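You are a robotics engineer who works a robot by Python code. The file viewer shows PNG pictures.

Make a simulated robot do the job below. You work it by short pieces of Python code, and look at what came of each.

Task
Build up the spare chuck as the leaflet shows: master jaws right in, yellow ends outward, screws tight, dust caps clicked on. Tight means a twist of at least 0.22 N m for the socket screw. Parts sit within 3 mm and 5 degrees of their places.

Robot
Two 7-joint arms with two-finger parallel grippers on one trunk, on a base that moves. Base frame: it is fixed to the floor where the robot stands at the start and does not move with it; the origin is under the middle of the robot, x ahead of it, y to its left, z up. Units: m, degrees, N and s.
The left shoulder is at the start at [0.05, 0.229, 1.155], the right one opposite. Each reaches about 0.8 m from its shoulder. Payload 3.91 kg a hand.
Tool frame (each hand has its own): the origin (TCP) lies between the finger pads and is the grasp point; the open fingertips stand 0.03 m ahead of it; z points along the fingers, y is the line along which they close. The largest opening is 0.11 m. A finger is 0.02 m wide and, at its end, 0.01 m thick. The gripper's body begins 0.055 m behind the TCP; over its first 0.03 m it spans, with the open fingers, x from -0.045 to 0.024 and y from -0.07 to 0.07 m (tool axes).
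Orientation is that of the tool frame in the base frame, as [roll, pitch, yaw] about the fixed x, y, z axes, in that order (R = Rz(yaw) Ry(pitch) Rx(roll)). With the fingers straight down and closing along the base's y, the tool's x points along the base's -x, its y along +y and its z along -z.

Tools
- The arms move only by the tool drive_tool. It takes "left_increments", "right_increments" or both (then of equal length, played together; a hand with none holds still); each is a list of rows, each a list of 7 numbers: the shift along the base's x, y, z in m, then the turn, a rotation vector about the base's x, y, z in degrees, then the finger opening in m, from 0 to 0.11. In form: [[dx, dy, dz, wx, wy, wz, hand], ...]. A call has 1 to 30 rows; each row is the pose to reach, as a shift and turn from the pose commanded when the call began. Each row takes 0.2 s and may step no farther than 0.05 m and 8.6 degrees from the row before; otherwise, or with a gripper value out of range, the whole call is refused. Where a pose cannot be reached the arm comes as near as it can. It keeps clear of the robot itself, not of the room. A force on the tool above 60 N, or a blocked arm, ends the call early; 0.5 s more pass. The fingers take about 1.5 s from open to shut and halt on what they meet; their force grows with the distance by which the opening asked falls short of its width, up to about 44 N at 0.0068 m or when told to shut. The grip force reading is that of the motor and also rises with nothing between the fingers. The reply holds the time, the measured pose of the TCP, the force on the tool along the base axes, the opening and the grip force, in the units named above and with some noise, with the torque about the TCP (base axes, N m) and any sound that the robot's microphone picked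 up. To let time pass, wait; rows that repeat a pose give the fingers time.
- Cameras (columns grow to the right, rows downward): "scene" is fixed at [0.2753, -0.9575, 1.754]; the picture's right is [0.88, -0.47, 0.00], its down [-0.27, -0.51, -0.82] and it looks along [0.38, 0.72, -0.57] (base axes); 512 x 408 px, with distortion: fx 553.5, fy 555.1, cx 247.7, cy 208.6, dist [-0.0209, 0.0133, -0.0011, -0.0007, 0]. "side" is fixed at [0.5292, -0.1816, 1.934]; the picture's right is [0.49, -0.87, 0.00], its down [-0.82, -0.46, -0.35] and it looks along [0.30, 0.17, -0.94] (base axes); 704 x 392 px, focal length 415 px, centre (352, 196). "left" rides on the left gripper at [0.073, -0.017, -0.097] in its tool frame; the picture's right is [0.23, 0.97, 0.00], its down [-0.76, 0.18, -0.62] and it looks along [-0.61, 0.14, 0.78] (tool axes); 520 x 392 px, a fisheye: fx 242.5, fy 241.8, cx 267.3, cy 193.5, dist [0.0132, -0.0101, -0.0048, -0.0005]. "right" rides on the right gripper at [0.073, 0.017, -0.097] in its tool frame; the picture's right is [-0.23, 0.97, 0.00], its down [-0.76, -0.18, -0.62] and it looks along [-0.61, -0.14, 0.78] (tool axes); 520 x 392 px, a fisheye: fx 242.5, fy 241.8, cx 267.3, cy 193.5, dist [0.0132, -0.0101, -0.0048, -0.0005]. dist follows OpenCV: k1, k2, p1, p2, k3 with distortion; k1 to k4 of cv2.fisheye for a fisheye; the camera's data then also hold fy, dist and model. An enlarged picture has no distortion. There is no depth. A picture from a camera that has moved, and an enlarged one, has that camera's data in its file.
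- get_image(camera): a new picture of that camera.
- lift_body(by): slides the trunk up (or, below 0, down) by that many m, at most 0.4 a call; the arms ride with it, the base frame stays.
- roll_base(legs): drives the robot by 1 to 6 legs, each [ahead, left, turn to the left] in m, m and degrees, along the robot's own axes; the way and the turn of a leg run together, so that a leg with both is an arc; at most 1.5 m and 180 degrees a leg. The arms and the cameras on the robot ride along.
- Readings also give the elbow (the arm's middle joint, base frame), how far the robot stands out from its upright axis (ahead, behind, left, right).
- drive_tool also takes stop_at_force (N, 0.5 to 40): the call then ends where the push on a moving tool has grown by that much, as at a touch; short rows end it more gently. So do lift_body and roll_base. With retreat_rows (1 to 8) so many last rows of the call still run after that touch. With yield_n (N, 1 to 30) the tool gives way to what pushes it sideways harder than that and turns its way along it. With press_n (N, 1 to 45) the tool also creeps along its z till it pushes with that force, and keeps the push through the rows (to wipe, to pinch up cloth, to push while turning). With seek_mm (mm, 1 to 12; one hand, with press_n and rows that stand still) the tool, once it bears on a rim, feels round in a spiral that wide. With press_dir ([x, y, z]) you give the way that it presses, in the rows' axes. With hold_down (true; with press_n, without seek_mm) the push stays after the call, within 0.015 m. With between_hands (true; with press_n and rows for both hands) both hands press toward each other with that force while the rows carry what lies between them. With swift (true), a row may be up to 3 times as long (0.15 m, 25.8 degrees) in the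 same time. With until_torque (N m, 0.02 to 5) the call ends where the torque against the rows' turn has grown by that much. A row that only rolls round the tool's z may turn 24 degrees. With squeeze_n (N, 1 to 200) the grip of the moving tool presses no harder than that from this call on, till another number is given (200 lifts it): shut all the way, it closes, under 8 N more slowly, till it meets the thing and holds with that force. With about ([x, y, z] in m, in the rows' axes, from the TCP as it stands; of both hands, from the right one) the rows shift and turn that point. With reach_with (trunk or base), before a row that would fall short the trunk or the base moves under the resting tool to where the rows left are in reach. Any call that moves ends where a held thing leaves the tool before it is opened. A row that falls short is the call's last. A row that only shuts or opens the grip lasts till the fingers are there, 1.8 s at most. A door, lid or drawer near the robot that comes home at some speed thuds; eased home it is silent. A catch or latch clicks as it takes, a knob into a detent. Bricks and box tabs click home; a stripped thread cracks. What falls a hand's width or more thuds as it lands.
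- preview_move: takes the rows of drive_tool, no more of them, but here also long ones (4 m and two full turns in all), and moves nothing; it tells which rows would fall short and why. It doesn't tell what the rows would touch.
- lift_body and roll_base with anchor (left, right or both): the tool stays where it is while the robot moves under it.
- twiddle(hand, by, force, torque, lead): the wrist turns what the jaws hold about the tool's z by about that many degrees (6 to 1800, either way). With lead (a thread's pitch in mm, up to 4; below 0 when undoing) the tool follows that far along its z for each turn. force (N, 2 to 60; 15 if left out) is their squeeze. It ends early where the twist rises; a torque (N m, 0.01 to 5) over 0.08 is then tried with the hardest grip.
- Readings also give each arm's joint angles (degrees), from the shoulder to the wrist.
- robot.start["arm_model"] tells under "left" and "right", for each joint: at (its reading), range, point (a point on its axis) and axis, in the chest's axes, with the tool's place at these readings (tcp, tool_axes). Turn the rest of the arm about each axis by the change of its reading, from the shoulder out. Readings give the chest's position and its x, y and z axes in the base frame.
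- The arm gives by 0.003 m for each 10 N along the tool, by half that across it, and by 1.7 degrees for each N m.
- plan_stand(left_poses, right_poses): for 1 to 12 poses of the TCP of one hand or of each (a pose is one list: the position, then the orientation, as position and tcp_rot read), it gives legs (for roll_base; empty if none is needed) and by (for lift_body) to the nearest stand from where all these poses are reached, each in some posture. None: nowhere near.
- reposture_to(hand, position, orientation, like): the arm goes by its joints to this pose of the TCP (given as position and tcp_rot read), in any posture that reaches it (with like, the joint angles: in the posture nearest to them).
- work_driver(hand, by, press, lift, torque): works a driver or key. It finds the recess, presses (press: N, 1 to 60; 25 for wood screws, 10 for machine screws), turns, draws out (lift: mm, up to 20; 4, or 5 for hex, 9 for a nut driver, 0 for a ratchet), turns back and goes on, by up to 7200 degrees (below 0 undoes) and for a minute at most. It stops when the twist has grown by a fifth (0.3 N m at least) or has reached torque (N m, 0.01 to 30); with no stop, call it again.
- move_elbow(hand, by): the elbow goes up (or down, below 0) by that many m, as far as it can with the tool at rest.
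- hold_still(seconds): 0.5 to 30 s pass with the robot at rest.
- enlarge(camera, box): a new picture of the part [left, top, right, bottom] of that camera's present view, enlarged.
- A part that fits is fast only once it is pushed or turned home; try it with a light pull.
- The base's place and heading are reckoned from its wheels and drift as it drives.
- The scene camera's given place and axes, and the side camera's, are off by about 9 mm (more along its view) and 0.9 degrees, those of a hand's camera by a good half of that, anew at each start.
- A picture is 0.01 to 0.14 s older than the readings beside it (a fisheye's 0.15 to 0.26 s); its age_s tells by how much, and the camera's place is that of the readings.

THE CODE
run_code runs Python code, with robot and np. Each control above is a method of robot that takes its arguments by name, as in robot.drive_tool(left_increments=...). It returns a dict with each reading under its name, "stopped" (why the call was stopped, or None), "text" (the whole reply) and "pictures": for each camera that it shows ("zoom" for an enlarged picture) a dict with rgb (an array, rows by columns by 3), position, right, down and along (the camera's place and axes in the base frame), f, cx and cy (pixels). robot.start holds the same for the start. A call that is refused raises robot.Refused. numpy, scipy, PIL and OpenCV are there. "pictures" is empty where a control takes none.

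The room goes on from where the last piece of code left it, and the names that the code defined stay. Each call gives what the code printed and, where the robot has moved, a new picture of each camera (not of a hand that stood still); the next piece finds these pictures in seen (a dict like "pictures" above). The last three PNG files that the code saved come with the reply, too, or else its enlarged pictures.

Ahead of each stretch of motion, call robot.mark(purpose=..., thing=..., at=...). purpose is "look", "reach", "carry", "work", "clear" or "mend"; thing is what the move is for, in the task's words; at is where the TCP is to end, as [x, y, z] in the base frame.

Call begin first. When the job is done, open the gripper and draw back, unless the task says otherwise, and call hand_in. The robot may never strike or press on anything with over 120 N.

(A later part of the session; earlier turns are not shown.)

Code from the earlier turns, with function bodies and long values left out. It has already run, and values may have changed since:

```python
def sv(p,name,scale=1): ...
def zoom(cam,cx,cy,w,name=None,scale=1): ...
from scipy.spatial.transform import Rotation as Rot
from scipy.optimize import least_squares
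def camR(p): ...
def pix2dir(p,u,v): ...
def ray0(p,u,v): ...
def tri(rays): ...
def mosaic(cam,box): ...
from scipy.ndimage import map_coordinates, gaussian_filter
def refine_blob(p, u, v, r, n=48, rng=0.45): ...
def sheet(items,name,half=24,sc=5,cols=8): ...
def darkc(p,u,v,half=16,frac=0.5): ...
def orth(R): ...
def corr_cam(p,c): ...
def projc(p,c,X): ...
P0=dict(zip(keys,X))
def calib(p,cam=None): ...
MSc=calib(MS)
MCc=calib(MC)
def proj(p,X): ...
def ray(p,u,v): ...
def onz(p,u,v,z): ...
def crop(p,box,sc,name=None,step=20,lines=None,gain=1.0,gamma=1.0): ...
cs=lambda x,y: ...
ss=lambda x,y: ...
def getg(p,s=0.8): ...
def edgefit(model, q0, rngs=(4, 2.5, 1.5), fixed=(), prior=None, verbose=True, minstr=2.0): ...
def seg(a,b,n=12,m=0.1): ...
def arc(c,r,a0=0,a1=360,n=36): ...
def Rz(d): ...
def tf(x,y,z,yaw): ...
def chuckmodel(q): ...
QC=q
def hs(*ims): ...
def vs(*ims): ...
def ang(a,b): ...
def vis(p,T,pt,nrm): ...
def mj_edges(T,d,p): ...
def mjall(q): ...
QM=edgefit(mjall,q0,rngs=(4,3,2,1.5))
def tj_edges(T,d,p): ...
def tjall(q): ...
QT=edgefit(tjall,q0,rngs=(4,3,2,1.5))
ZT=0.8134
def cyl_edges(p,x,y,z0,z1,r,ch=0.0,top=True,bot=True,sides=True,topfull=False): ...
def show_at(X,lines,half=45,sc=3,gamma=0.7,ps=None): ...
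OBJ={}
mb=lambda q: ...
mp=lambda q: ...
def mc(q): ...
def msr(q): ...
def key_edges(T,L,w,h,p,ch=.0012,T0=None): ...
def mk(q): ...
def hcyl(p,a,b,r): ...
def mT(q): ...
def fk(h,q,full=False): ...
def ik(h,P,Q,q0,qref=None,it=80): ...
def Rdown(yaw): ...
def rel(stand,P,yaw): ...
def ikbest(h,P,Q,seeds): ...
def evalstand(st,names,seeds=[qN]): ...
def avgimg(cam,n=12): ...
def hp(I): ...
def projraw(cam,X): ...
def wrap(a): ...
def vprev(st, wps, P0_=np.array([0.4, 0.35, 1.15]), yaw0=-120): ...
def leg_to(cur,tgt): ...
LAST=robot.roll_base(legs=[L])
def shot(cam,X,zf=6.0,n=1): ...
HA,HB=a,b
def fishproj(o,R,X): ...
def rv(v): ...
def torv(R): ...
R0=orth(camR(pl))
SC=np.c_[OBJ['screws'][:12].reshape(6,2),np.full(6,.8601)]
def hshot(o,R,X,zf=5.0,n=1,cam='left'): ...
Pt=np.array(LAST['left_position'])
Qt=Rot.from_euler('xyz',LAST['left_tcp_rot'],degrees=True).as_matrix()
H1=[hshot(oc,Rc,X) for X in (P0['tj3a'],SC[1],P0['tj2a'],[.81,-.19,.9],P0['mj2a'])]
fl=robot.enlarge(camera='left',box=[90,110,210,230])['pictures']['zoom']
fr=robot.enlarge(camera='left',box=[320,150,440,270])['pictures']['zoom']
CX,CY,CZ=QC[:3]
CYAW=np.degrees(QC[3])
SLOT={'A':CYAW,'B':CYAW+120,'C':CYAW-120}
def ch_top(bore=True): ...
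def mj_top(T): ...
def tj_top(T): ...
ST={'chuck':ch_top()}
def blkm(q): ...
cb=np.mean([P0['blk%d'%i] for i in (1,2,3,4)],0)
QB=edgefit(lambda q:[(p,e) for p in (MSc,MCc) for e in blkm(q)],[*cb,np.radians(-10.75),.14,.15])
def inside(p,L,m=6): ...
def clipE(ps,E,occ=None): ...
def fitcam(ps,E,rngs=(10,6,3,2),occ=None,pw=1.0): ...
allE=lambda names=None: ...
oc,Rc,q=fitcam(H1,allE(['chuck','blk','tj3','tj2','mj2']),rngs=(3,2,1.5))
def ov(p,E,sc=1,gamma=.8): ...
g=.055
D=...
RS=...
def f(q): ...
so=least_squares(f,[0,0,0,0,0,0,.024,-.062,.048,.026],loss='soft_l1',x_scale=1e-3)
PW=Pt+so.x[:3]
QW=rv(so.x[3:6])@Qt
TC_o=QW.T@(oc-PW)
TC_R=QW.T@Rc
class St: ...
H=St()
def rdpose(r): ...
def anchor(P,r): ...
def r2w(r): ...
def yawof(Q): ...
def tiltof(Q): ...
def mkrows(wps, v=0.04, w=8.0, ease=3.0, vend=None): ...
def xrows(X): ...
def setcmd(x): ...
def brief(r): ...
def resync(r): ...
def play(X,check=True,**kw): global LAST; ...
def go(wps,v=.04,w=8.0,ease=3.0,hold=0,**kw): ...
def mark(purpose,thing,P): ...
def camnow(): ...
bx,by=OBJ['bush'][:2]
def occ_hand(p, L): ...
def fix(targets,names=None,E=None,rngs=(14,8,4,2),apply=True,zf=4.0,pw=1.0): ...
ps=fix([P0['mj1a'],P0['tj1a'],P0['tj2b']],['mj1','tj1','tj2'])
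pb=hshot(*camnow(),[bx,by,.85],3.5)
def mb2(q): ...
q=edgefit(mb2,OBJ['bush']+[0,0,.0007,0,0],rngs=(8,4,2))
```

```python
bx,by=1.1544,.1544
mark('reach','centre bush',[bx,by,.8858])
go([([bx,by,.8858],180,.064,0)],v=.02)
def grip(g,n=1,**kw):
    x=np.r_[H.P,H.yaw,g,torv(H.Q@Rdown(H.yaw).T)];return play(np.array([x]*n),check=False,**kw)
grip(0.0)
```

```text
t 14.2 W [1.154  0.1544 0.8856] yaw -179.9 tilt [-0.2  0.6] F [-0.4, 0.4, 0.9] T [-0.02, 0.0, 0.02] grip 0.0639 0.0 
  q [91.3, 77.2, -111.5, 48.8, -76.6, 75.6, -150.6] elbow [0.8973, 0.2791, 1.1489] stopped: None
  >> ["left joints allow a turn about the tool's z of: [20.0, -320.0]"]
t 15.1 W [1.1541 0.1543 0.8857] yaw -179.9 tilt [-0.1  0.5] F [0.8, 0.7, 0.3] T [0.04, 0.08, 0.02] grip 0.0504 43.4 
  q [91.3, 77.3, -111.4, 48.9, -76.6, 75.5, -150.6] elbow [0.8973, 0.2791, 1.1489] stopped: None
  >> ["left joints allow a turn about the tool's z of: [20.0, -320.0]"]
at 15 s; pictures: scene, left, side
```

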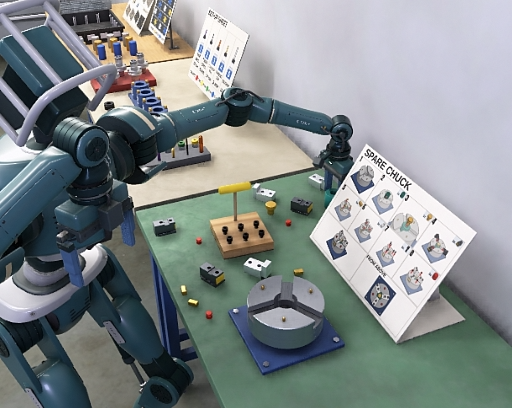

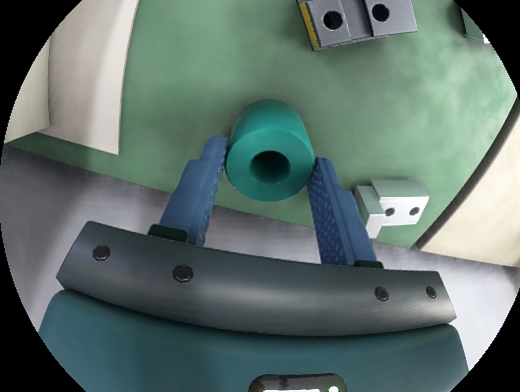

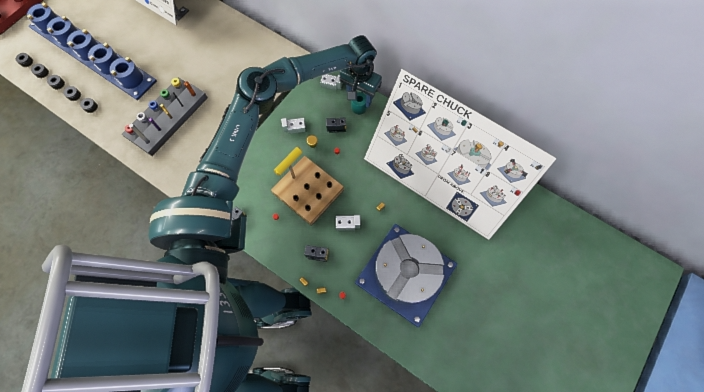

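```python
H.gm=.0504
ps=fix([P0['mj1a'],P0['tj1a']],['mj1','tj1','tj2'],rngs=(8,4,2))
pb=hshot(*camnow(),[bx,by,.85],3.0)
def bush_h(q,p): return [(p,arc([q[0],q[1],q[2]],.0108,n=30)),(p,arc([q[0],q[1],q[2]],.0243,-50,50,n=16)),(p,arc([q[0],q[1],q[2]-.05+.001],.025,130,230,n=16))]
q=edgefit(lambda q:bush_h(q,pb),[bx,by,.8633],rngs=(6,3,2));print(q,'in tool',H.Q.T@(q-H.P))
BUSH_T=H.Q.T@(np.array([q[0],q[1],.8633])-H.P);pb0=pb
sv(ov(pb,[L for p,L in bush_h(q,pb)],1.5),'a.png')
mark('carry','centre bush',[CX,CY,.937])
go([([bx-.005,by,.975],180,None,.04),([1.02,.14,1.02],180,None,.08),([CX,CY,1.02],180,None,.04),([CX,CY,.988],180,None,0)],v=.035)
```

```text
n 146 / 159 med 0.25 inl 0.88
n 144 / 160 med 0.25 inl 0.9
fix: P [1.154 0.154 0.886] moved mm [-0.41 -0.45  0.19] yaw -179.85 tilt [0.02 0.11]
n 51 / 62 med 0.73 inl 0.59
[1.1543 0.1542 0.8629] in tool [-0.0003  0.0003  0.0231]
t 20.1 W [ 0.7654 -0.2071  0.9863] yaw -179.9 tilt [-0.2  0.5] F [0.2, -0.5, -7.4] T [-0.01, 0.0, 0.0] grip 0.0504 43.4 
  q [105.2, 37.1, -106.4, 93.5, -77.9, 82.7, -66.6] elbow [0.8741, 0.0733, 1.2165] stopped: None
  >> ["left joints allow a turn about the tool's z of: [100.0, -250.0]"]
at 20 s; pictures: scene, left, side, a.png
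```

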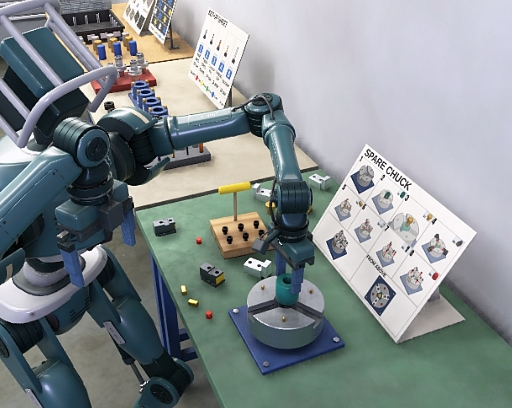

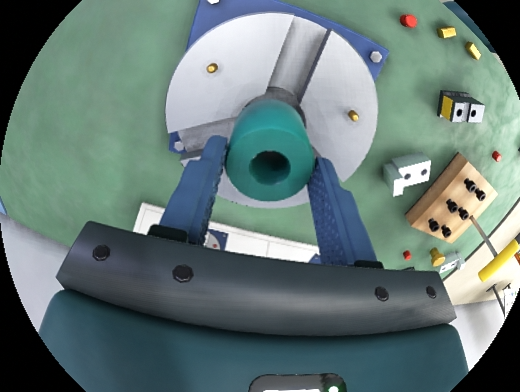

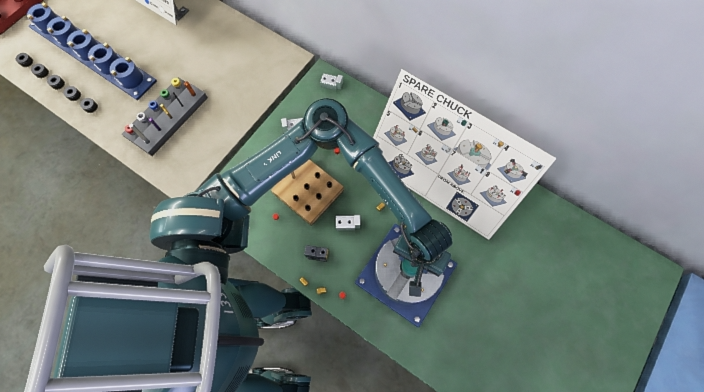

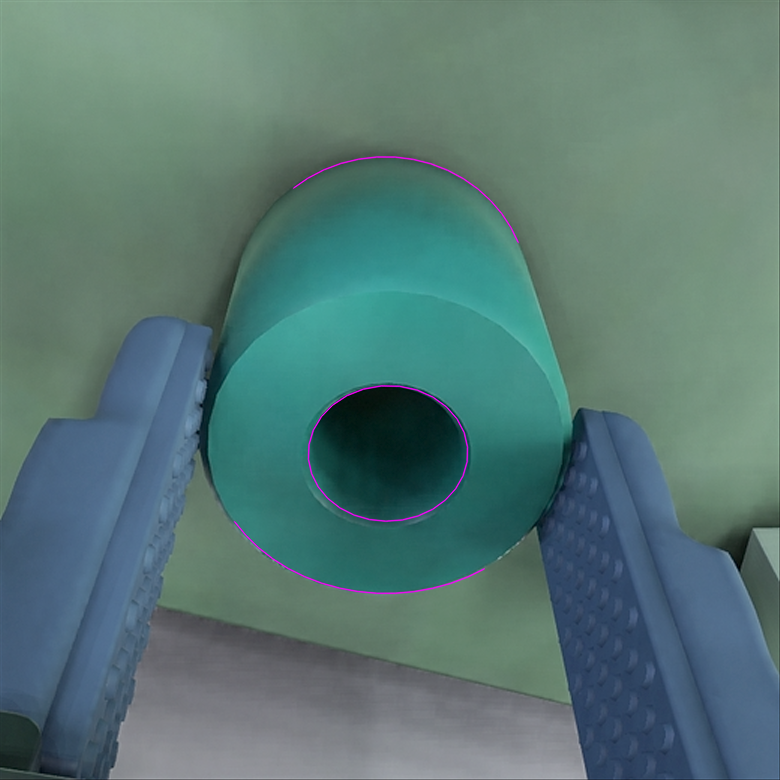

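```python
H.held=[([-.026,-.026,.022],[.026,.026,.074])]
_occ0=occ_hand
def occ_hand(p,L):
    out=_occ0(p,L);o=(p['o']-H.P)@H.Q;X=(L-H.P)@H.Q;d=X-o
    for lo,hi in H.held:
        t0=(np.array(lo)-o)/d;t1=(np.array(hi)-o)/d
        a=np.minimum(t0,t1).max(1);b=np.maximum(t0,t1).min(1);out|=(a<b)&(a<1)&(b>0)
    return out
def cp(a,r,dz=0): return np.array([CX+r*np.cos(np.radians(a)),CY+r*np.sin(np.radians(a)),CZ+dz])
H.P=r2w(LAST)[0]
ps=fix([cp(175,.055),cp(-65,.06),P0['tj3a'],P0['mj3a'],SC[4]],['chuck','tj3','mj3','blk'])
pb=hshot(*camnow(),H.P+H.Q@BUSH_T+[0,0,-.013],3.0);sc_=shot('scene',[CX,CY,.93])
def cylT(p,c,ax,r,h,parts):
    # cylinder with top centre c, axis ax (pointing to its bottom)
    ax=ax/np.linalg.norm(ax);v=p['o']-c;e1=v-(v@ax)*ax;dist=np.linalg.norm(e1);e1/=dist;e2=np.cross(ax,e1);E=[]
    circ=lambda c,r,a0,a1,n=16:c+r*(np.cos(np.radians(np.linspace(a0,a1,n)))[:,None]*e1+np.sin(np.radians(np.linspace(a0,a1,n)))[:,None]*e2)
    b=np.degrees(np.arccos(min(r/dist,1)))
    if 'far' in parts: E.append(circ(c+ax*.0005,r-.0003,b+25,335-b))
    if 'bot' in parts: E.append(circ(c+ax*(h-.0007),r-.0002,-b+12,b-12))
    if 'side' in parts:
        for s in (1,-1): u=r*(np.cos(np.radians(b))*e1+s*np.sin(np.radians(b))*e2);E.append(seg(c+u,c+u+ax*h,10,.15))
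    return [(p,e) for e in E]
def bm(q):
    ax=np.array([q[3],q[4],-1.]);return cylT(pb,q[:3],ax,.025,.05,['far','bot','side'])+cylT(sc_,q[:3],ax,.025,.05,['bot','side'])
c0=H.P+H.Q@BUSH_T
q=edgefit(bm,[*c0,0,0],rngs=(6,3,2));print('top',q[:3],'pred',c0,'lean deg',np.degrees(q[3:]),'bottom vs bore mm',(q[:2]+q[3:]*.05-[CX,CY])*1000)
sv(vs(hs(*[ov(z,allE()) for z in ps[:3]]),hs(ov(pb,[L for p,L in bm(q) if p is pb],1.3),ov(sc_,[L for p,L in bm(q) if p is sc_]+ST['chuck'],1.7))),'a.png')
```

```text
n 562 / 574 med 0.13 inl 0.98
n 570 / 579 med 0.13 inl 0.99
fix: P [ 0.7655 -0.2102  0.9874] moved mm [ 0.07 -3.12  1.13] yaw -179.95 tilt [0.04 0.19]
n 77 / 88 med 0.38 inl 0.82
top [ 0.7649 -0.2103  0.965 ] pred [ 0.7658 -0.2098  0.9647] lean deg [ 0.9379 -0.0514] bottom vs bore mm [ 0.9332 -2.677 ]
at 20 s; pictures: a.png
```

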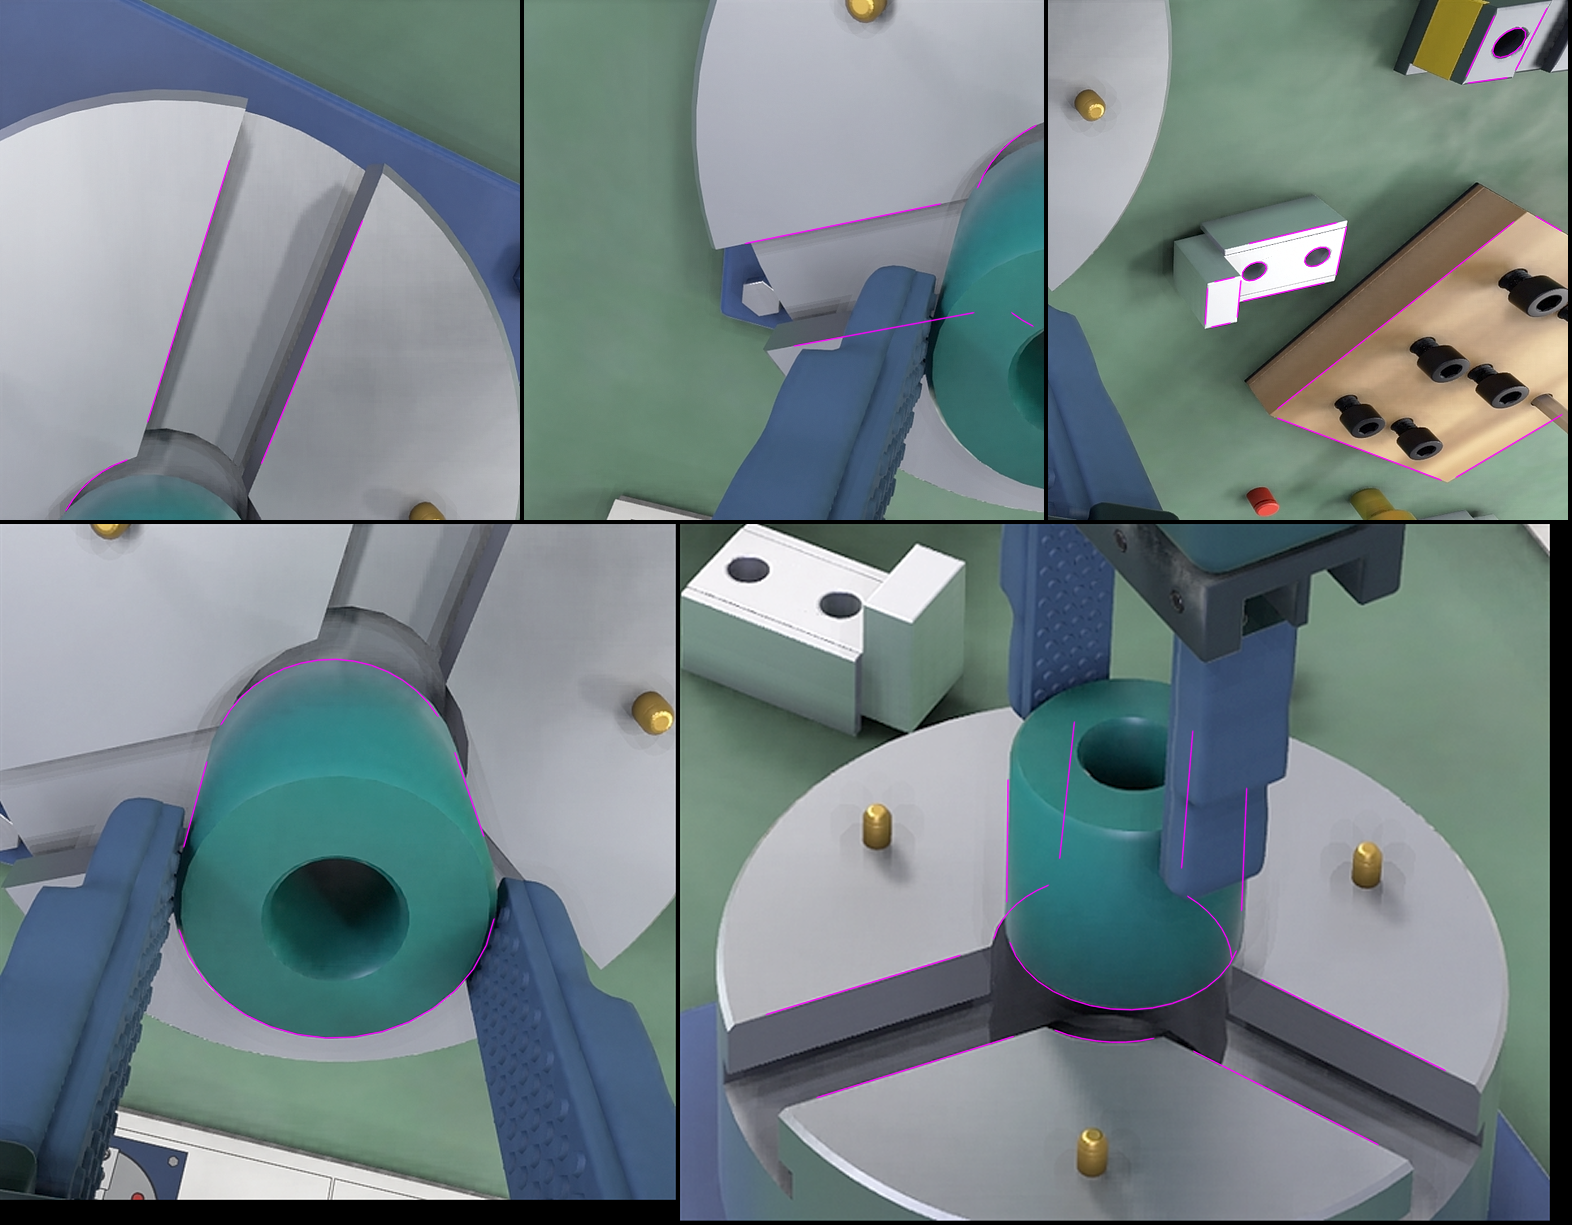

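```python
LOG=[(rdpose(LAST)[0],H.P.copy())]
T=H.P+[-.0008,.00255,0]
mark('carry','centre bush',[T[0],T[1],.9365])
go([(T+[0,0,-.005],180,None,.002),([T[0],T[1],.9335],180,None,0)],v=.006,ease=1.5,stop_at_force=11)
```

```text
t 22.7 W [ 0.7637 -0.2073  0.9389] yaw 179.8 tilt [-0.2  0. ] F [0.5, 1.6, 1.4] T [-0.17, -0.01, -0.02] grip 0.0504 44.4 
  q [100.5, 37.2, -109.0, 94.6, -82.2, 76.9, -65.7] elbow [0.8752, 0.0668, 1.1972] stopped: None
  >> ["left joints allow a turn about the tool's z of: [100.0, -250.0]"]
at 23 s; pictures: scene, left, side
```

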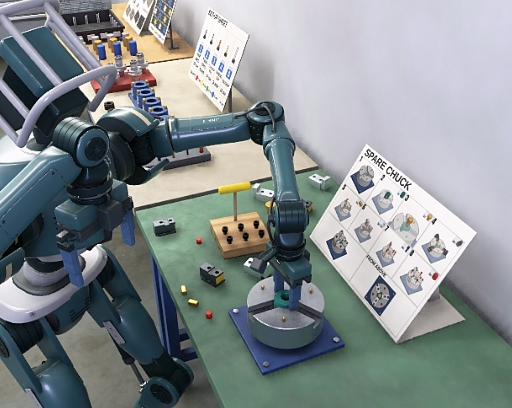

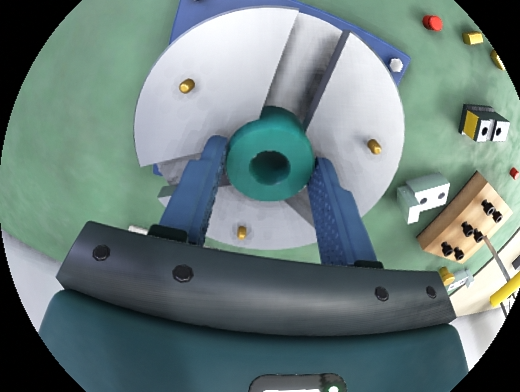

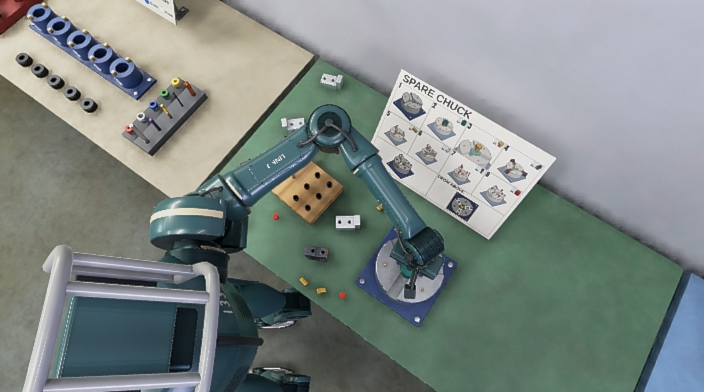

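```python
Pc=H.P.copy();H.P=r2w(LAST)[0];H.held=[([-.026,-.026,.022],[.026,.026,.034])]
Pr=H.P.copy();Qc=H.Q.copy();off0=H.off.copy()
ps=fix([cp(175,.055),cp(-65,.06),P0['tj3a'],SC[4]],['chuck','tj3','blk'])
pb=hshot(*camnow(),H.P+H.Q@BUSH_T+[0,0,-.013],3.0);sc_=shot('scene',[CX,CY,.92])
q=edgefit(lambda q:cylT(pb,q[:3],np.array([0,0,-1.]),.025,.01,['far'])+[(p,arc(q[:3],.0116,n=30)) for p in (pb,)]+[(sc_,arc(q[:3],.0243,100,235,20)),(sc_,arc(q[:3],.0116,60,230,20))],[CX,CY,.9155],rngs=(5,3,2));print(q,(q[:2]-[CX,CY])*1000,(q[2]-CZ)*1000)
r=robot.hold_still(seconds=0.5) if False else None
sv(hs(ov(pb,[arc(q,.0116),arc(q,.0243)],1.3),ov(sc_,[arc(q,.0116),arc(q,.0243)],1.7)),'a.png');print(LAST['text'])
```

```text
n 359 / 365 med 0.12 inl 0.99
n 361 / 364 med 0.12 inl 0.99
fix: P [ 0.764  -0.2073  0.938 ] moved mm [ 0.3   0.07 -0.96] yaw 179.83 tilt [ 0.12 -0.27]
n 76 / 86 med 0.5 inl 0.71
[ 0.765  -0.2073  0.9145] [0.212  0.4082] 9.20766486650837
time: 22.7
left_position: [0.7783, -0.2055, 0.9427]
left_tcp_rot: [180.0, -0.2, -179.0]
left_wrist_force: [0.5, 1.6, 1.4]
left_wrist_torque: [-0.17, -0.01, -0.02]
left_grip_width: 0.0504
left_gripper_force: 44.4
left_joint angles: [100.5, 37.2, -109.0, 94.6, -82.2, 76.9, -65.7]
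left_elbow: [0.8752, 0.0668, 1.1972]
right_position: [0.409, -0.232, 1.2076]
right_tcp_rot: [180.0, 0.0, 121.7]
right_wrist_force: [-0.6, 0.8, -0.1]
right_wrist_torque: [0.02, -0.01, 0.0]
right_grip_width: 0.1101
right_gripper_force: 0.0
right_joint angles: [117.1, 42.2, -72.0, 113.7, -54.5, 112.5, -97.9]
right_elbow: [0.1525, -0.3287, 1.2743]
left joints allow a turn about the tool's z of: [100.0, -250.0]
trunk travel left (down, up): [-0.376, 0.127]
robot x, y, heading: [0.3776, 0.1168, -58.3]
stands out: [0.549, 0.295, 0.472, 0.489]
chest position: [0.3745, 0.1181, 1.155]
chest axes: [[0.5257, -0.8507, 0.0004], [0.8507, 0.5257, 0.0], [-0.0002, 0.0003, 1.0]]
at 23 s; pictures: a.png
```

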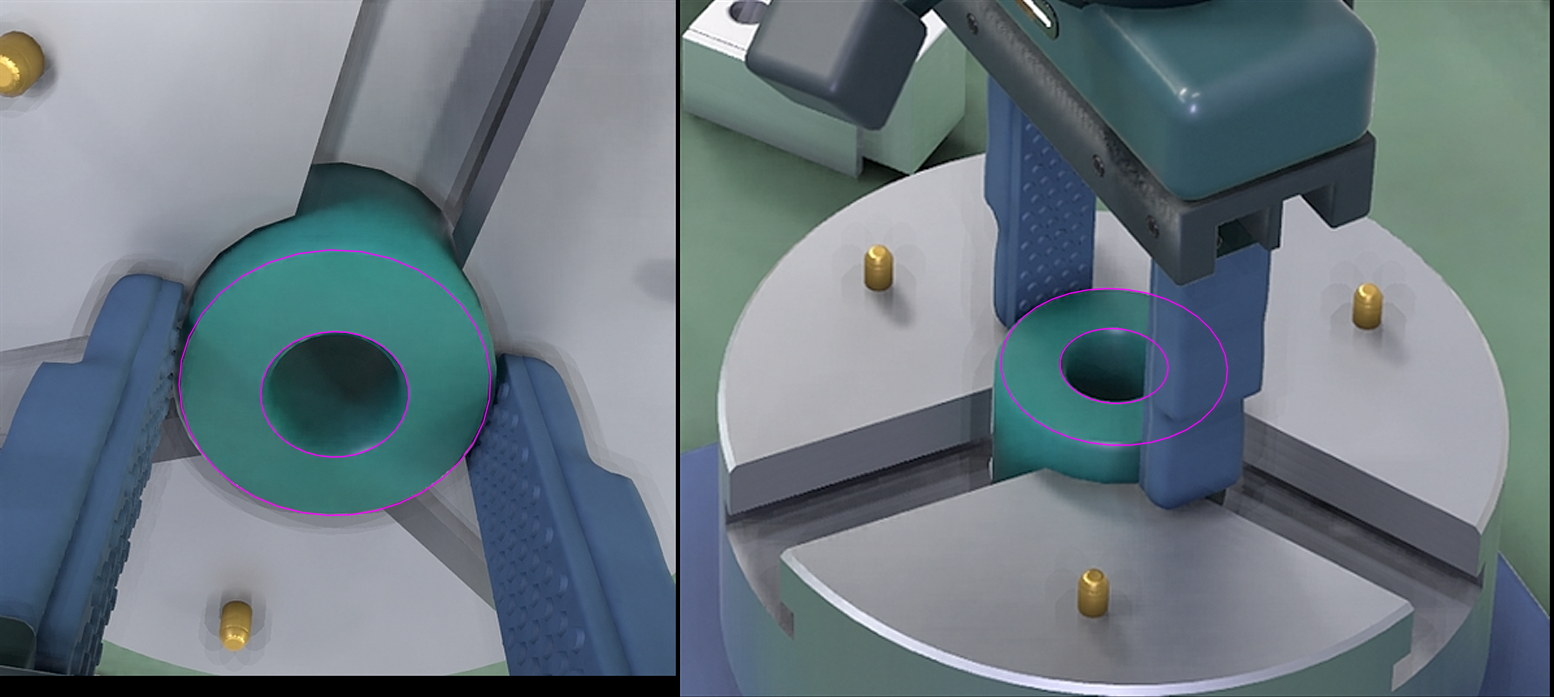

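```python
H.dpos=-0.8
def anchor(P,r): H.off=P-Rz(H.dpos)@rdpose(r)[0]
def r2w(r): p,Q=rdpose(r);return Rz(H.dpos)@p+H.off,Rz(H.dyaw)@Q
def xrows(X):
    Ri=Rz(-H.dpos);rows=[]
    for x in X:
        Q=rv(x[5:])@Rdown(x[3]);rows.append([float(a) for a in (*(Ri@(x[:3]-H.P)),*np.degrees(Ri@torv(Q@H.Q.T)),np.clip(x[4],0,.11))])
    return rows
def mark(purpose,thing,P): robot.mark(purpose=purpose,thing=thing,at=[float(round(x,4)) for x in Rz(-H.dpos)@(np.array(P)-H.off)])
anchor(H.P,LAST);H.P[2]=.9362;H.Q=Qc;H.yaw=180.
BUSHTOP=np.array([.765,-.2073,.9145])
mark('clear','centre bush',[CX,CY,.98])
x=np.r_[H.P+[0,0,.0015],H.yaw,.06,0,0,0];play(np.array([x]),check=False);H.held=[];H.gm=None
px,py=OBJ['plug'][:2]
mark('reach','centre plug',[px,py,.868])
go([([CX,CY,1.0],185,.06,.04),([px-.01,py-.02,1.015],318,.05,.05),([px,py,.96],320,.05,.02),([px,py,.895],320,.05,0)])
```

```text
t 23.3 W [ 0.7633 -0.2099  0.9375] yaw 179.8 tilt [-0.1 -0.1] F [-0.5, -2.4, 2.9] T [0.08, -0.03, -0.04] grip 0.0598 0.0 
  q [100.5, 37.2, -108.9, 94.5, -82.3, 76.8, -65.7] elbow [0.8753, 0.0662, 1.1957] stopped: None
  >> ["left joints allow a turn about the tool's z of: [100.0, -250.0]"]
t 28.7 W [0.9729 0.2112 0.8934] yaw -40.0 tilt [ 0.  -0.4] F [1.0, 0.2, 0.2] T [-0.06, 0.02, 0.01] grip 0.0503 0.0 
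  q [105.5, 115.5, -111.9, 107.6, -98.5, 84.3, 13.2] elbow [0.7818, 0.441, 1.1196] stopped: None
  >> ["left joints allow a turn about the tool's z of: [180.0, -160.0]"]
at 29 s; pictures: scene, left, side
```

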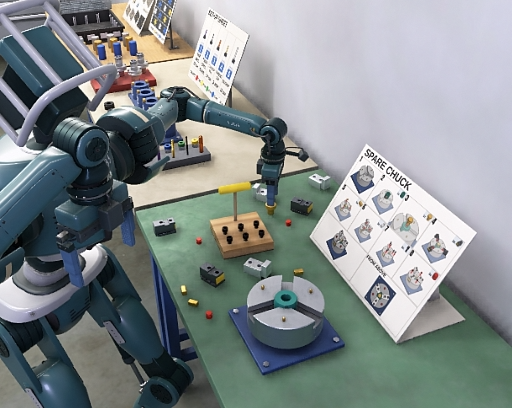

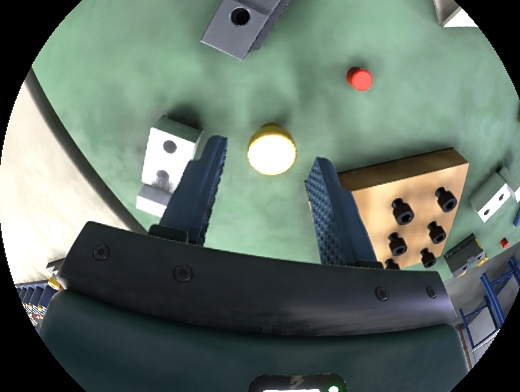

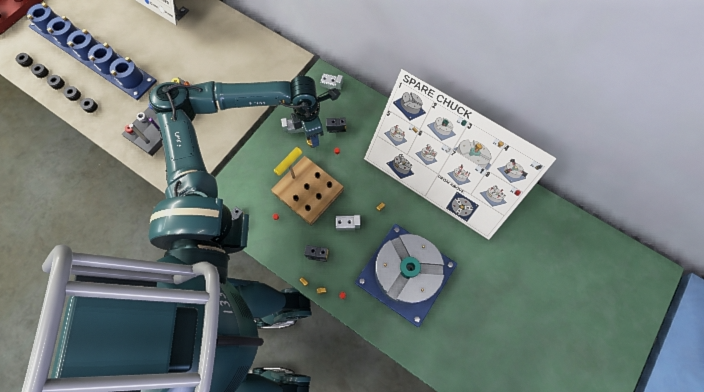

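```python
ps=fix([P0['mj1a'],P0['tj2b'],SC[0],P0['blk1']],['mj1','tj2','blk'])
pb=hshot(*camnow(),[px,py,.84],5.0)
dnv=np.array([0,0,-1.])
mpl=lambda q:cylT(pb,q[:3],dnv,q[3],.0114,['far','bot','side'])+sum([cylT(p,q[:3],dnv,q[3],.0114,['far','bot','side']) for p in (MSc,MCc)],[])
q=edgefit(mpl,[px,py,.847,.016],rngs=(6,3,2));print(q)
sv(hs(ov(ps[0],allE()),ov(ps[1],allE()),ov(pb,[L for p,L in mpl(q) if p is pb])),'a.png')
```

```text
n 64 / 171 med 0.18 inl 0.83
n 58 / 163 med 0.13 inl 0.88
fix: P [0.9724 0.2122 0.8936] moved mm [ 0.49  0.05 -1.36] yaw -39.89 tilt [0.59 0.1 ]
n 108 / 156 med 0.59 inl 0.73
[0.9717 0.2122 0.8467 0.0159]
at 29 s; pictures: a.png
```

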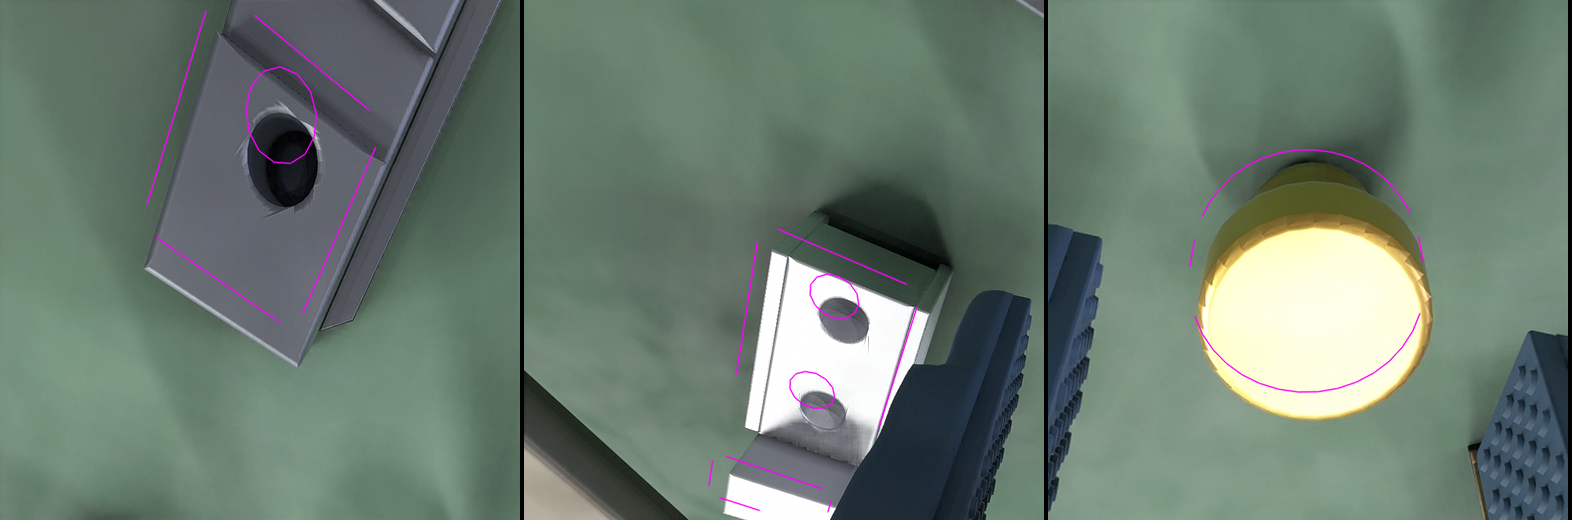

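```python
def gradimg(p,s):
    key='gr%g'%s
    if key not in p:
        g=np.sqrt(p['rgb'].astype(np.float32)+4);g=gaussian_filter(g,(1,1,0));gy,gx=np.gradient(g,axis=(0,1))
        xx,yy,xy=(gx*gx).sum(2),(gy*gy).sum(2),(gx*gy).sum(2);m=np.sqrt(xx+yy)+1e-6;w=np.minimum(m,.35)/m**2
        p[key]=np.stack([gaussian_filter(a*w,s) for a in (xx,xy,yy)],-1)
    return p[key]
def coarse(B,rx=.008,rz=.003,step=.001,s=3):
    G_=np.array(np.meshgrid(np.arange(-rx,rx+1e-6,step),np.arange(-rx,rx+1e-6,step),np.arange(-rz,rz+1e-6,step),indexing='ij')).reshape(3,-1).T
    sc=np.zeros(len(G_))
    for p,L in B:
        uv=proj(p,L);t=np.gradient(uv,axis=0);t/=np.linalg.norm(t,axis=1)[:,None]+1e-9;n=np.c_[-t[:,1],t[:,0]];I=gradimg(p,s);h,w=I.shape[:2]
        U=np.round(proj(p,(L[None]+G_[:,None]).reshape(-1,3))).astype(int).reshape(len(G_),len(L),2)
        ok=(U[...,0]>=0)&(U[...,0]<w)&(U[...,1]>=0)&(U[...,1]<h);V=I[np.clip(U[...,1],0,h-1),np.clip(U[...,0],0,w-1)]
        sc+=((V[...,0]*n[:,0]**2+2*V[...,1]*n[:,0]*n[:,1]+V[...,2]*n[:,1]**2)*ok).sum(1)
    return G_[np.argmax(sc)]
def fix(targets,names=None,E=None,zf=4.0,pw=1.0,rx=.008,rz=.003,apply=True):
    o,R=camnow();ps=[hshot(o,R,X,zf) for X in targets];E=E or allE(names)
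    P0_,Q0_=H.P.copy(),H.Q.copy()
    d=coarse(clipE(ps,E,occ_hand),rx,rz);H.P=H.P-d
    for p in ps: p['o']=o-d
    for rg in ((8,5,3),(3,2,1.5)):
        o,R,q=fitcam(ps,E,rngs=rg,occ=occ_hand,pw=pw);H.Q=R@TC_R.T;H.P=o-H.Q@TC_o
    print('fix: P',H.P,'moved mm',((H.P-P0_)*1000).round(2),'yaw %.2f'%yawof(H.Q),'tilt',tiltof(H.Q).round(2))
    H.Pm,H.Qm=H.P.copy(),H.Q.copy()
    if apply: H.yaw=H.yaw+wrap(yawof(H.Q)-H.yaw);anchor(H.P,LAST);FIXLOG.append((rdpose(LAST),H.P.copy(),H.Q.copy()))
    else: H.P,H.Q=P0_,Q0_
    return ps
FIXLOG=[]
H.P=np.array([px,py,.8935]);H.yaw=320.;H.Q=Rdown(320)
ps=fix([P0['mj1a'],P0['tj2b'],SC[0],P0['blk1']],['mj1','tj2','blk'])
pb=hshot(*camnow(),[px,py,.84],5.0)
q=edgefit(mpl,[px,py,.847,.016],rngs=(6,3,2));print(q)
sv(hs(ov(ps[0],allE()),ov(ps[1],allE()),ov(pb,[L for p,L in mpl(q) if p is pb])),'a.png')
```

```text
n 146 / 154 med 0.21 inl 0.68
n 134 / 155 med 0.2 inl 0.75
fix: P [0.9778 0.2111 0.8932] moved mm [ 5.92 -1.06 -0.29] yaw -40.60 tilt [-0.1   0.12]
n 132 / 156 med 0.5 inl 0.83
[0.9722 0.2122 0.8463 0.0159]
at 29 s; pictures: a.png
```

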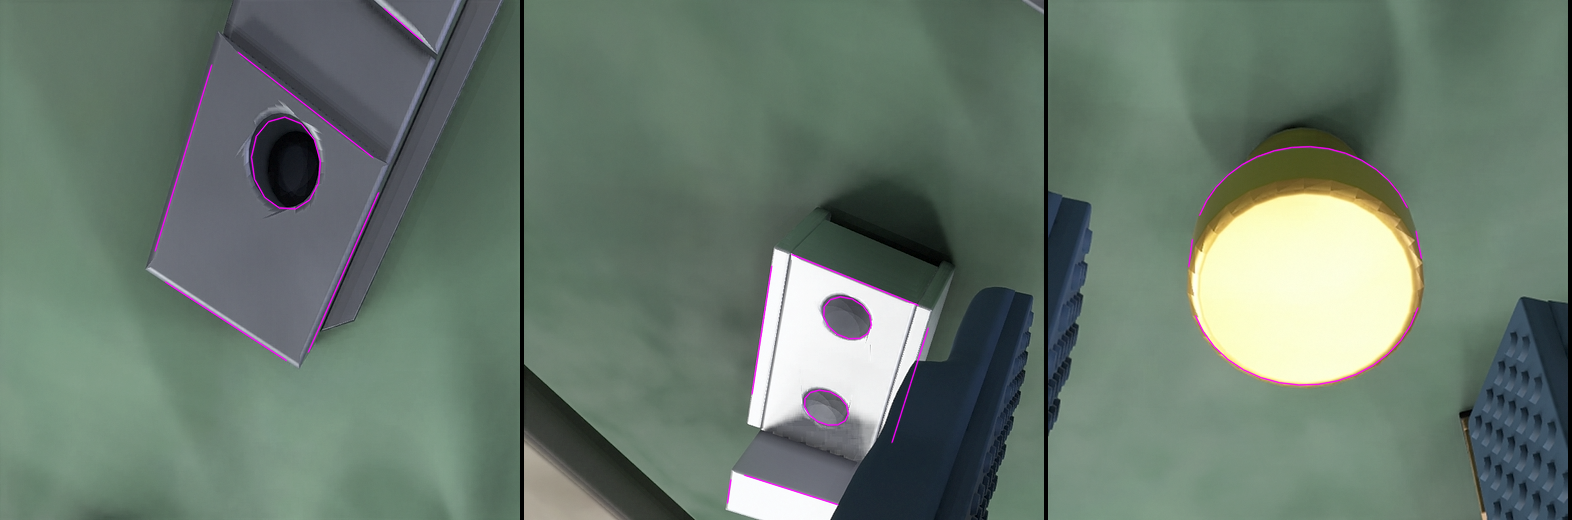

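```python
H.dpos=-1.2;anchor(H.P,LAST)
px,py=.9721,.2122
mark('reach','centre plug',[px,py,.8678])
go([([px,py,.884],320,.048,.004),([px,py,.8678],320,.044,0)],v=.015)
grip(0.0);H.gm=LAST['left_grip_width']
mark('carry','centre plug',[*BUSHTOP[:2],.947])
go([([px,py,.96],320,None,.02),([px-.015,py-.06,1.02],318,None,.05),([*BUSHTOP[:2],1.01],305,None,.035),([*BUSHTOP[:2],.977],305,None,0)])
H.held=[([-.017,-.017,.020],[.017,.017,.056])]
ps=fix([cp(-65,.06),cp(55,.06),cp(175,.06),P0['tj3a']],['chuck','tj3','blk'])
```

```text
t 30.0 W [0.9706 0.2122 0.8677] yaw -39.7 tilt [-0.1 -0.3] F [0.1, -0.1, -0.5] T [0.05, -0.01, -0.02] grip 0.0447 0.1 
  q [104.0, 115.3, -116.0, 107.7, -99.6, 79.0, 14.5] elbow [0.7832, 0.4441, 1.1214] stopped: None
  >> ["left joints allow a turn about the tool's z of: [180.0, -160.0]"]
t 30.8 W [0.9702 0.2118 0.8678] yaw -39.8 tilt [ 0.3 -0.7] F [-0.3, -0.1, -0.5] T [-0.05, 0.0, -0.02] grip 0.0311 44.1 
  q [103.9, 115.5, -116.0, 108.2, -100.0, 78.6, 14.7] elbow [0.7824, 0.4419, 1.1214] stopped: None
  >> ["left joints allow a turn about the tool's z of: [180.0, -160.0]"]
t 34.9 W [ 0.7642 -0.2067  0.9759] yaw -54.4 tilt [ 0.1 -0.7] F [0.8, 0.3, -1.4] T [0.0, 0.0, -0.01] grip 0.0311 44.0 
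  q [98.8, 39.0, -99.0, 95.7, -84.0, 85.4, 61.0] elbow [0.8813, 0.0776, 1.1904] stopped: None
  >> ["left joints allow a turn about the tool's z of: [230.0, -110.0]"]
n 241 / 254 med 0.25 inl 0.95
n 238 / 252 med 0.24 inl 0.95
fix: P [ 0.7647 -0.209   0.9773] moved mm [-0.32 -1.74  0.35] yaw -54.47 tilt [ 0.35 -0.23]
at 35 s; pictures: scene, left, side, 182_zoom.png, 183_zoom.png, 184_zoom.png
```

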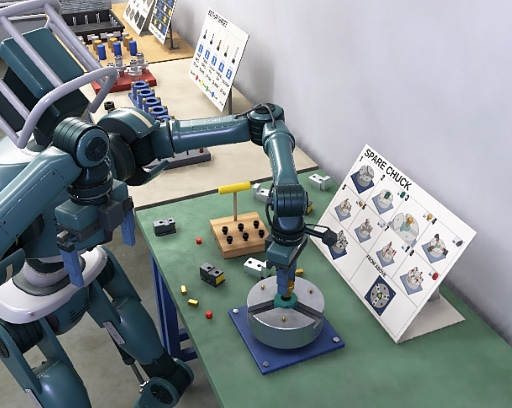

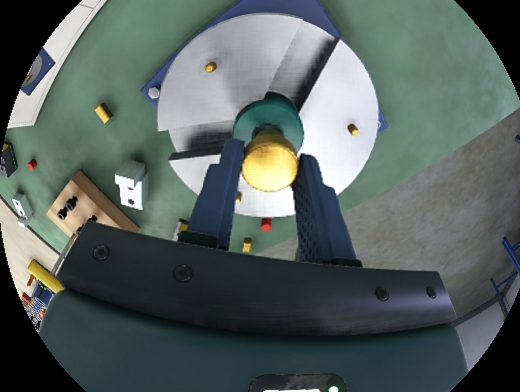

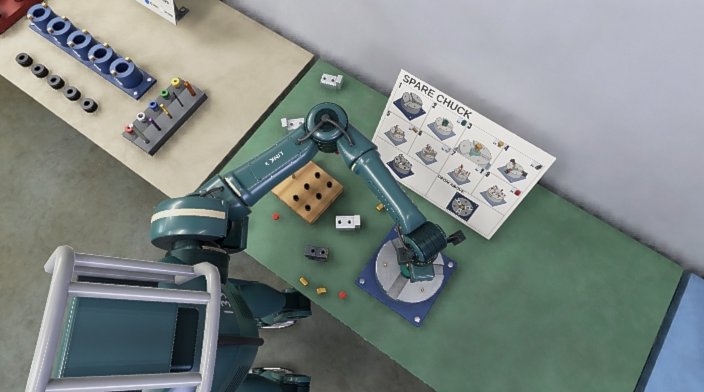

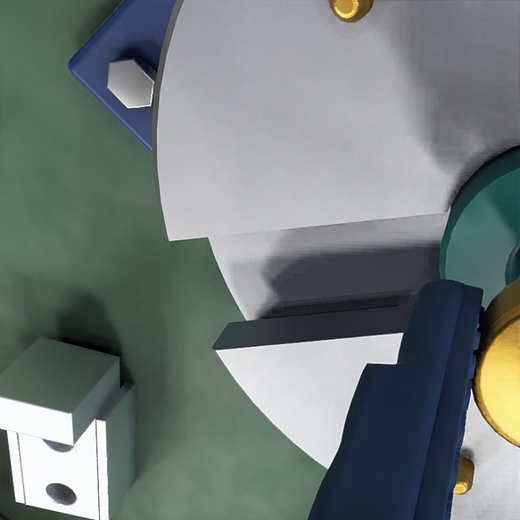

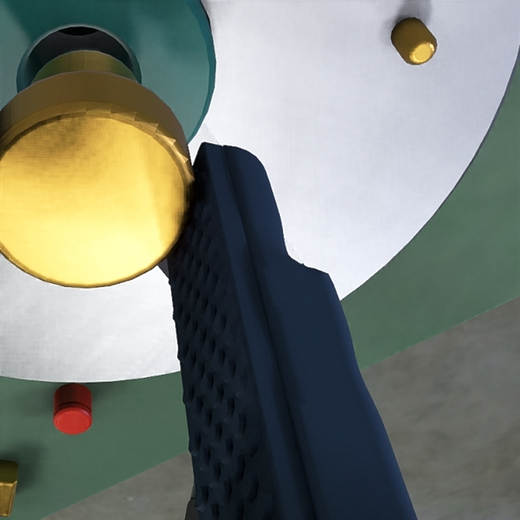

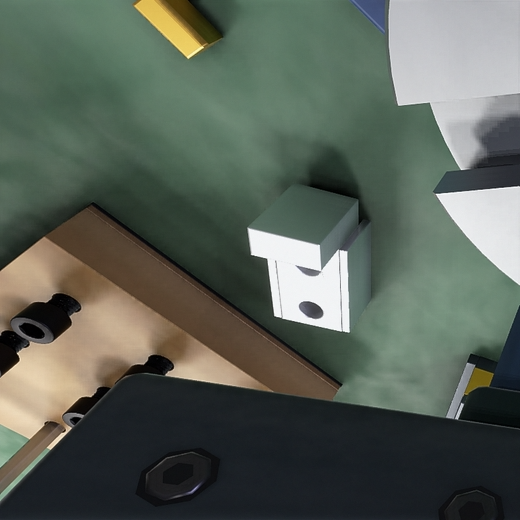

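```python
c0=H.P+H.Q@[0,0,.021]
pb=hshot(*camnow(),c0+[0,0,-.022],3.2);sc_=shot('scene',[CX,CY,.93])
def plm(q):
    ax=np.array([q[3],q[4],-1.]);c=q[:3]
    return cylT(pb,c,ax,.0159,.0114,['far','bot'])+cylT(sc_,c,ax,.0159,.0114,['bot'])+cylT(sc_,c+ax*.021,ax,q[5],.0125,['bot','side'])+cylT(pb,c+ax*.021,ax,q[5],.0125,['bot'])
q=edgefit(plm,[*c0,0,0,.01],rngs=(8,4,2),prior=lambda q:q[3:5]/.005);print(q,np.degrees(q[3:5]),'pred',c0)
def bhm(q): return [(pb,arc(q[:3],.0245,-150,20,20)),(pb,arc(q[:3],.0115,-130,10,16)),(sc_,arc(q[:3],.0245,130,340,24)),(sc_,arc(q[:3],.0115,150,320,16))]
qb=edgefit(bhm,BUSHTOP,rngs=(5,3,2));print(qb)
tip=q[:2]+q[3:5]*.033;print('tip vs hole mm',(tip-qb[:2])*1000)
sv(hs(ov(pb,[L for p,L in plm(q)+bhm(qb) if p is pb],1.2),ov(sc_,[L for p,L in plm(q)+bhm(qb) if p is sc_],1.6)),'a.png')
```

```text
n 75 / 100 med 0.3 inl 0.79
[ 0.7652 -0.2095  0.9563 -0.001   0.0075  0.0099] [-0.0564  0.4301] pred [ 0.7648 -0.2091  0.9564]
n 67 / 76 med 0.49 inl 0.73
[ 0.7643 -0.2077  0.9137]
tip vs hole mm [ 0.8964 -1.5202]
at 35 s; pictures: a.png
```

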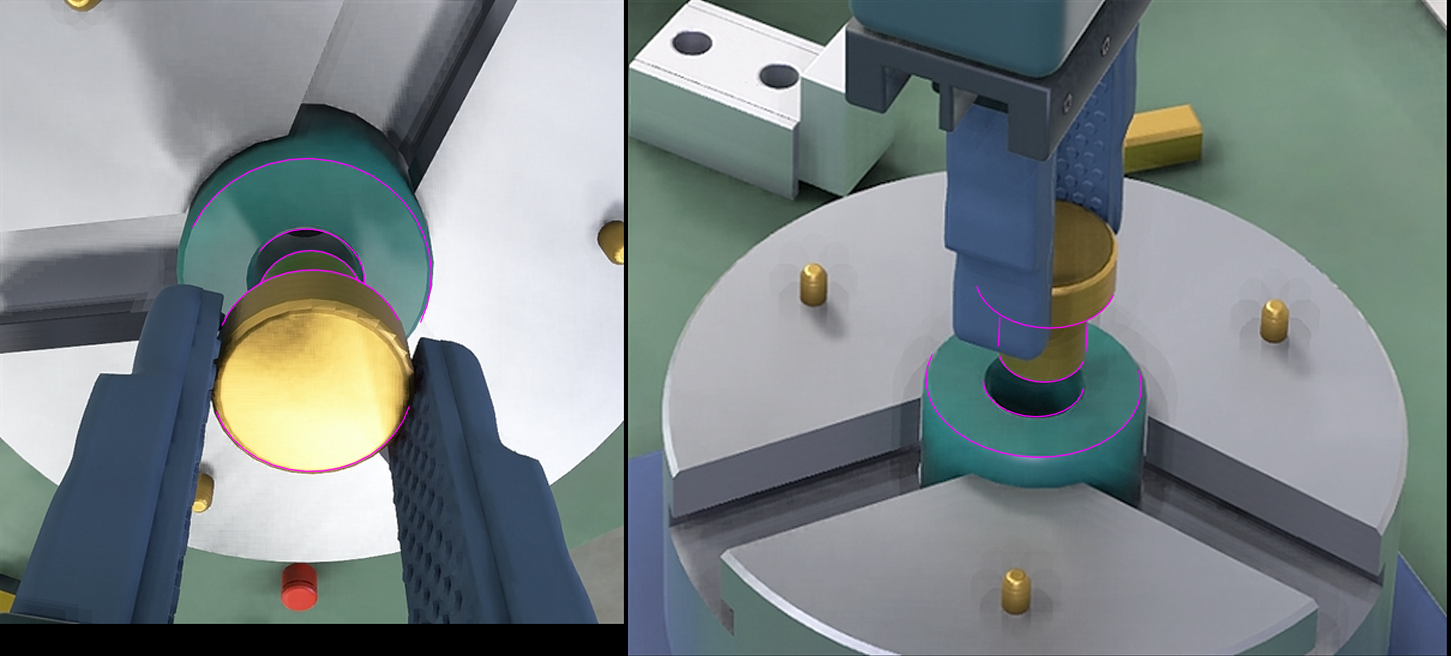

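```python
def tcp_for(pt_now,pt_goal,yaw,tilt=np.zeros(3)):
    return np.array(pt_goal)-rv(tilt)@Rdown(yaw)@(H.Q.T@(np.array(pt_now)-H.P))
tip3=np.array([*tip,q[2]-.0335])
T=tcp_for(tip3,[.7644,-.2077,.914-.0221],305.5);print(T)
mark('carry','centre plug',T)
go([([T[0],T[1],H.P[2]-.005],305.5,None,.002),(T+[0,0,-.0015],305.5,None,0)],v=.006,ease=1.5,stop_at_force=7)
sc_=shot('scene',[CX,CY,.93]);sv(ov(sc_,[arc([.7644,-.2077,.914],.0159,150,340)],1.4),'a.png')
```

```text
[ 0.7643 -0.2077  0.9464]
t 36.7 W [ 0.7628 -0.2094  0.9476] yaw -54.4 tilt [-0.2 -0.4] F [0.5, 0.9, 2.4] T [0.13, -0.04, -0.01] grip 0.0311 44.3 
  q [95.6, 38.9, -100.2, 95.5, -86.2, 82.5, 61.1] elbow [0.8826, 0.0764, 1.1761] stopped: None
  >> ["left joints allow a turn about the tool's z of: [230.0, -110.0]"]
at 37 s; pictures: scene, left, side, a.png
```

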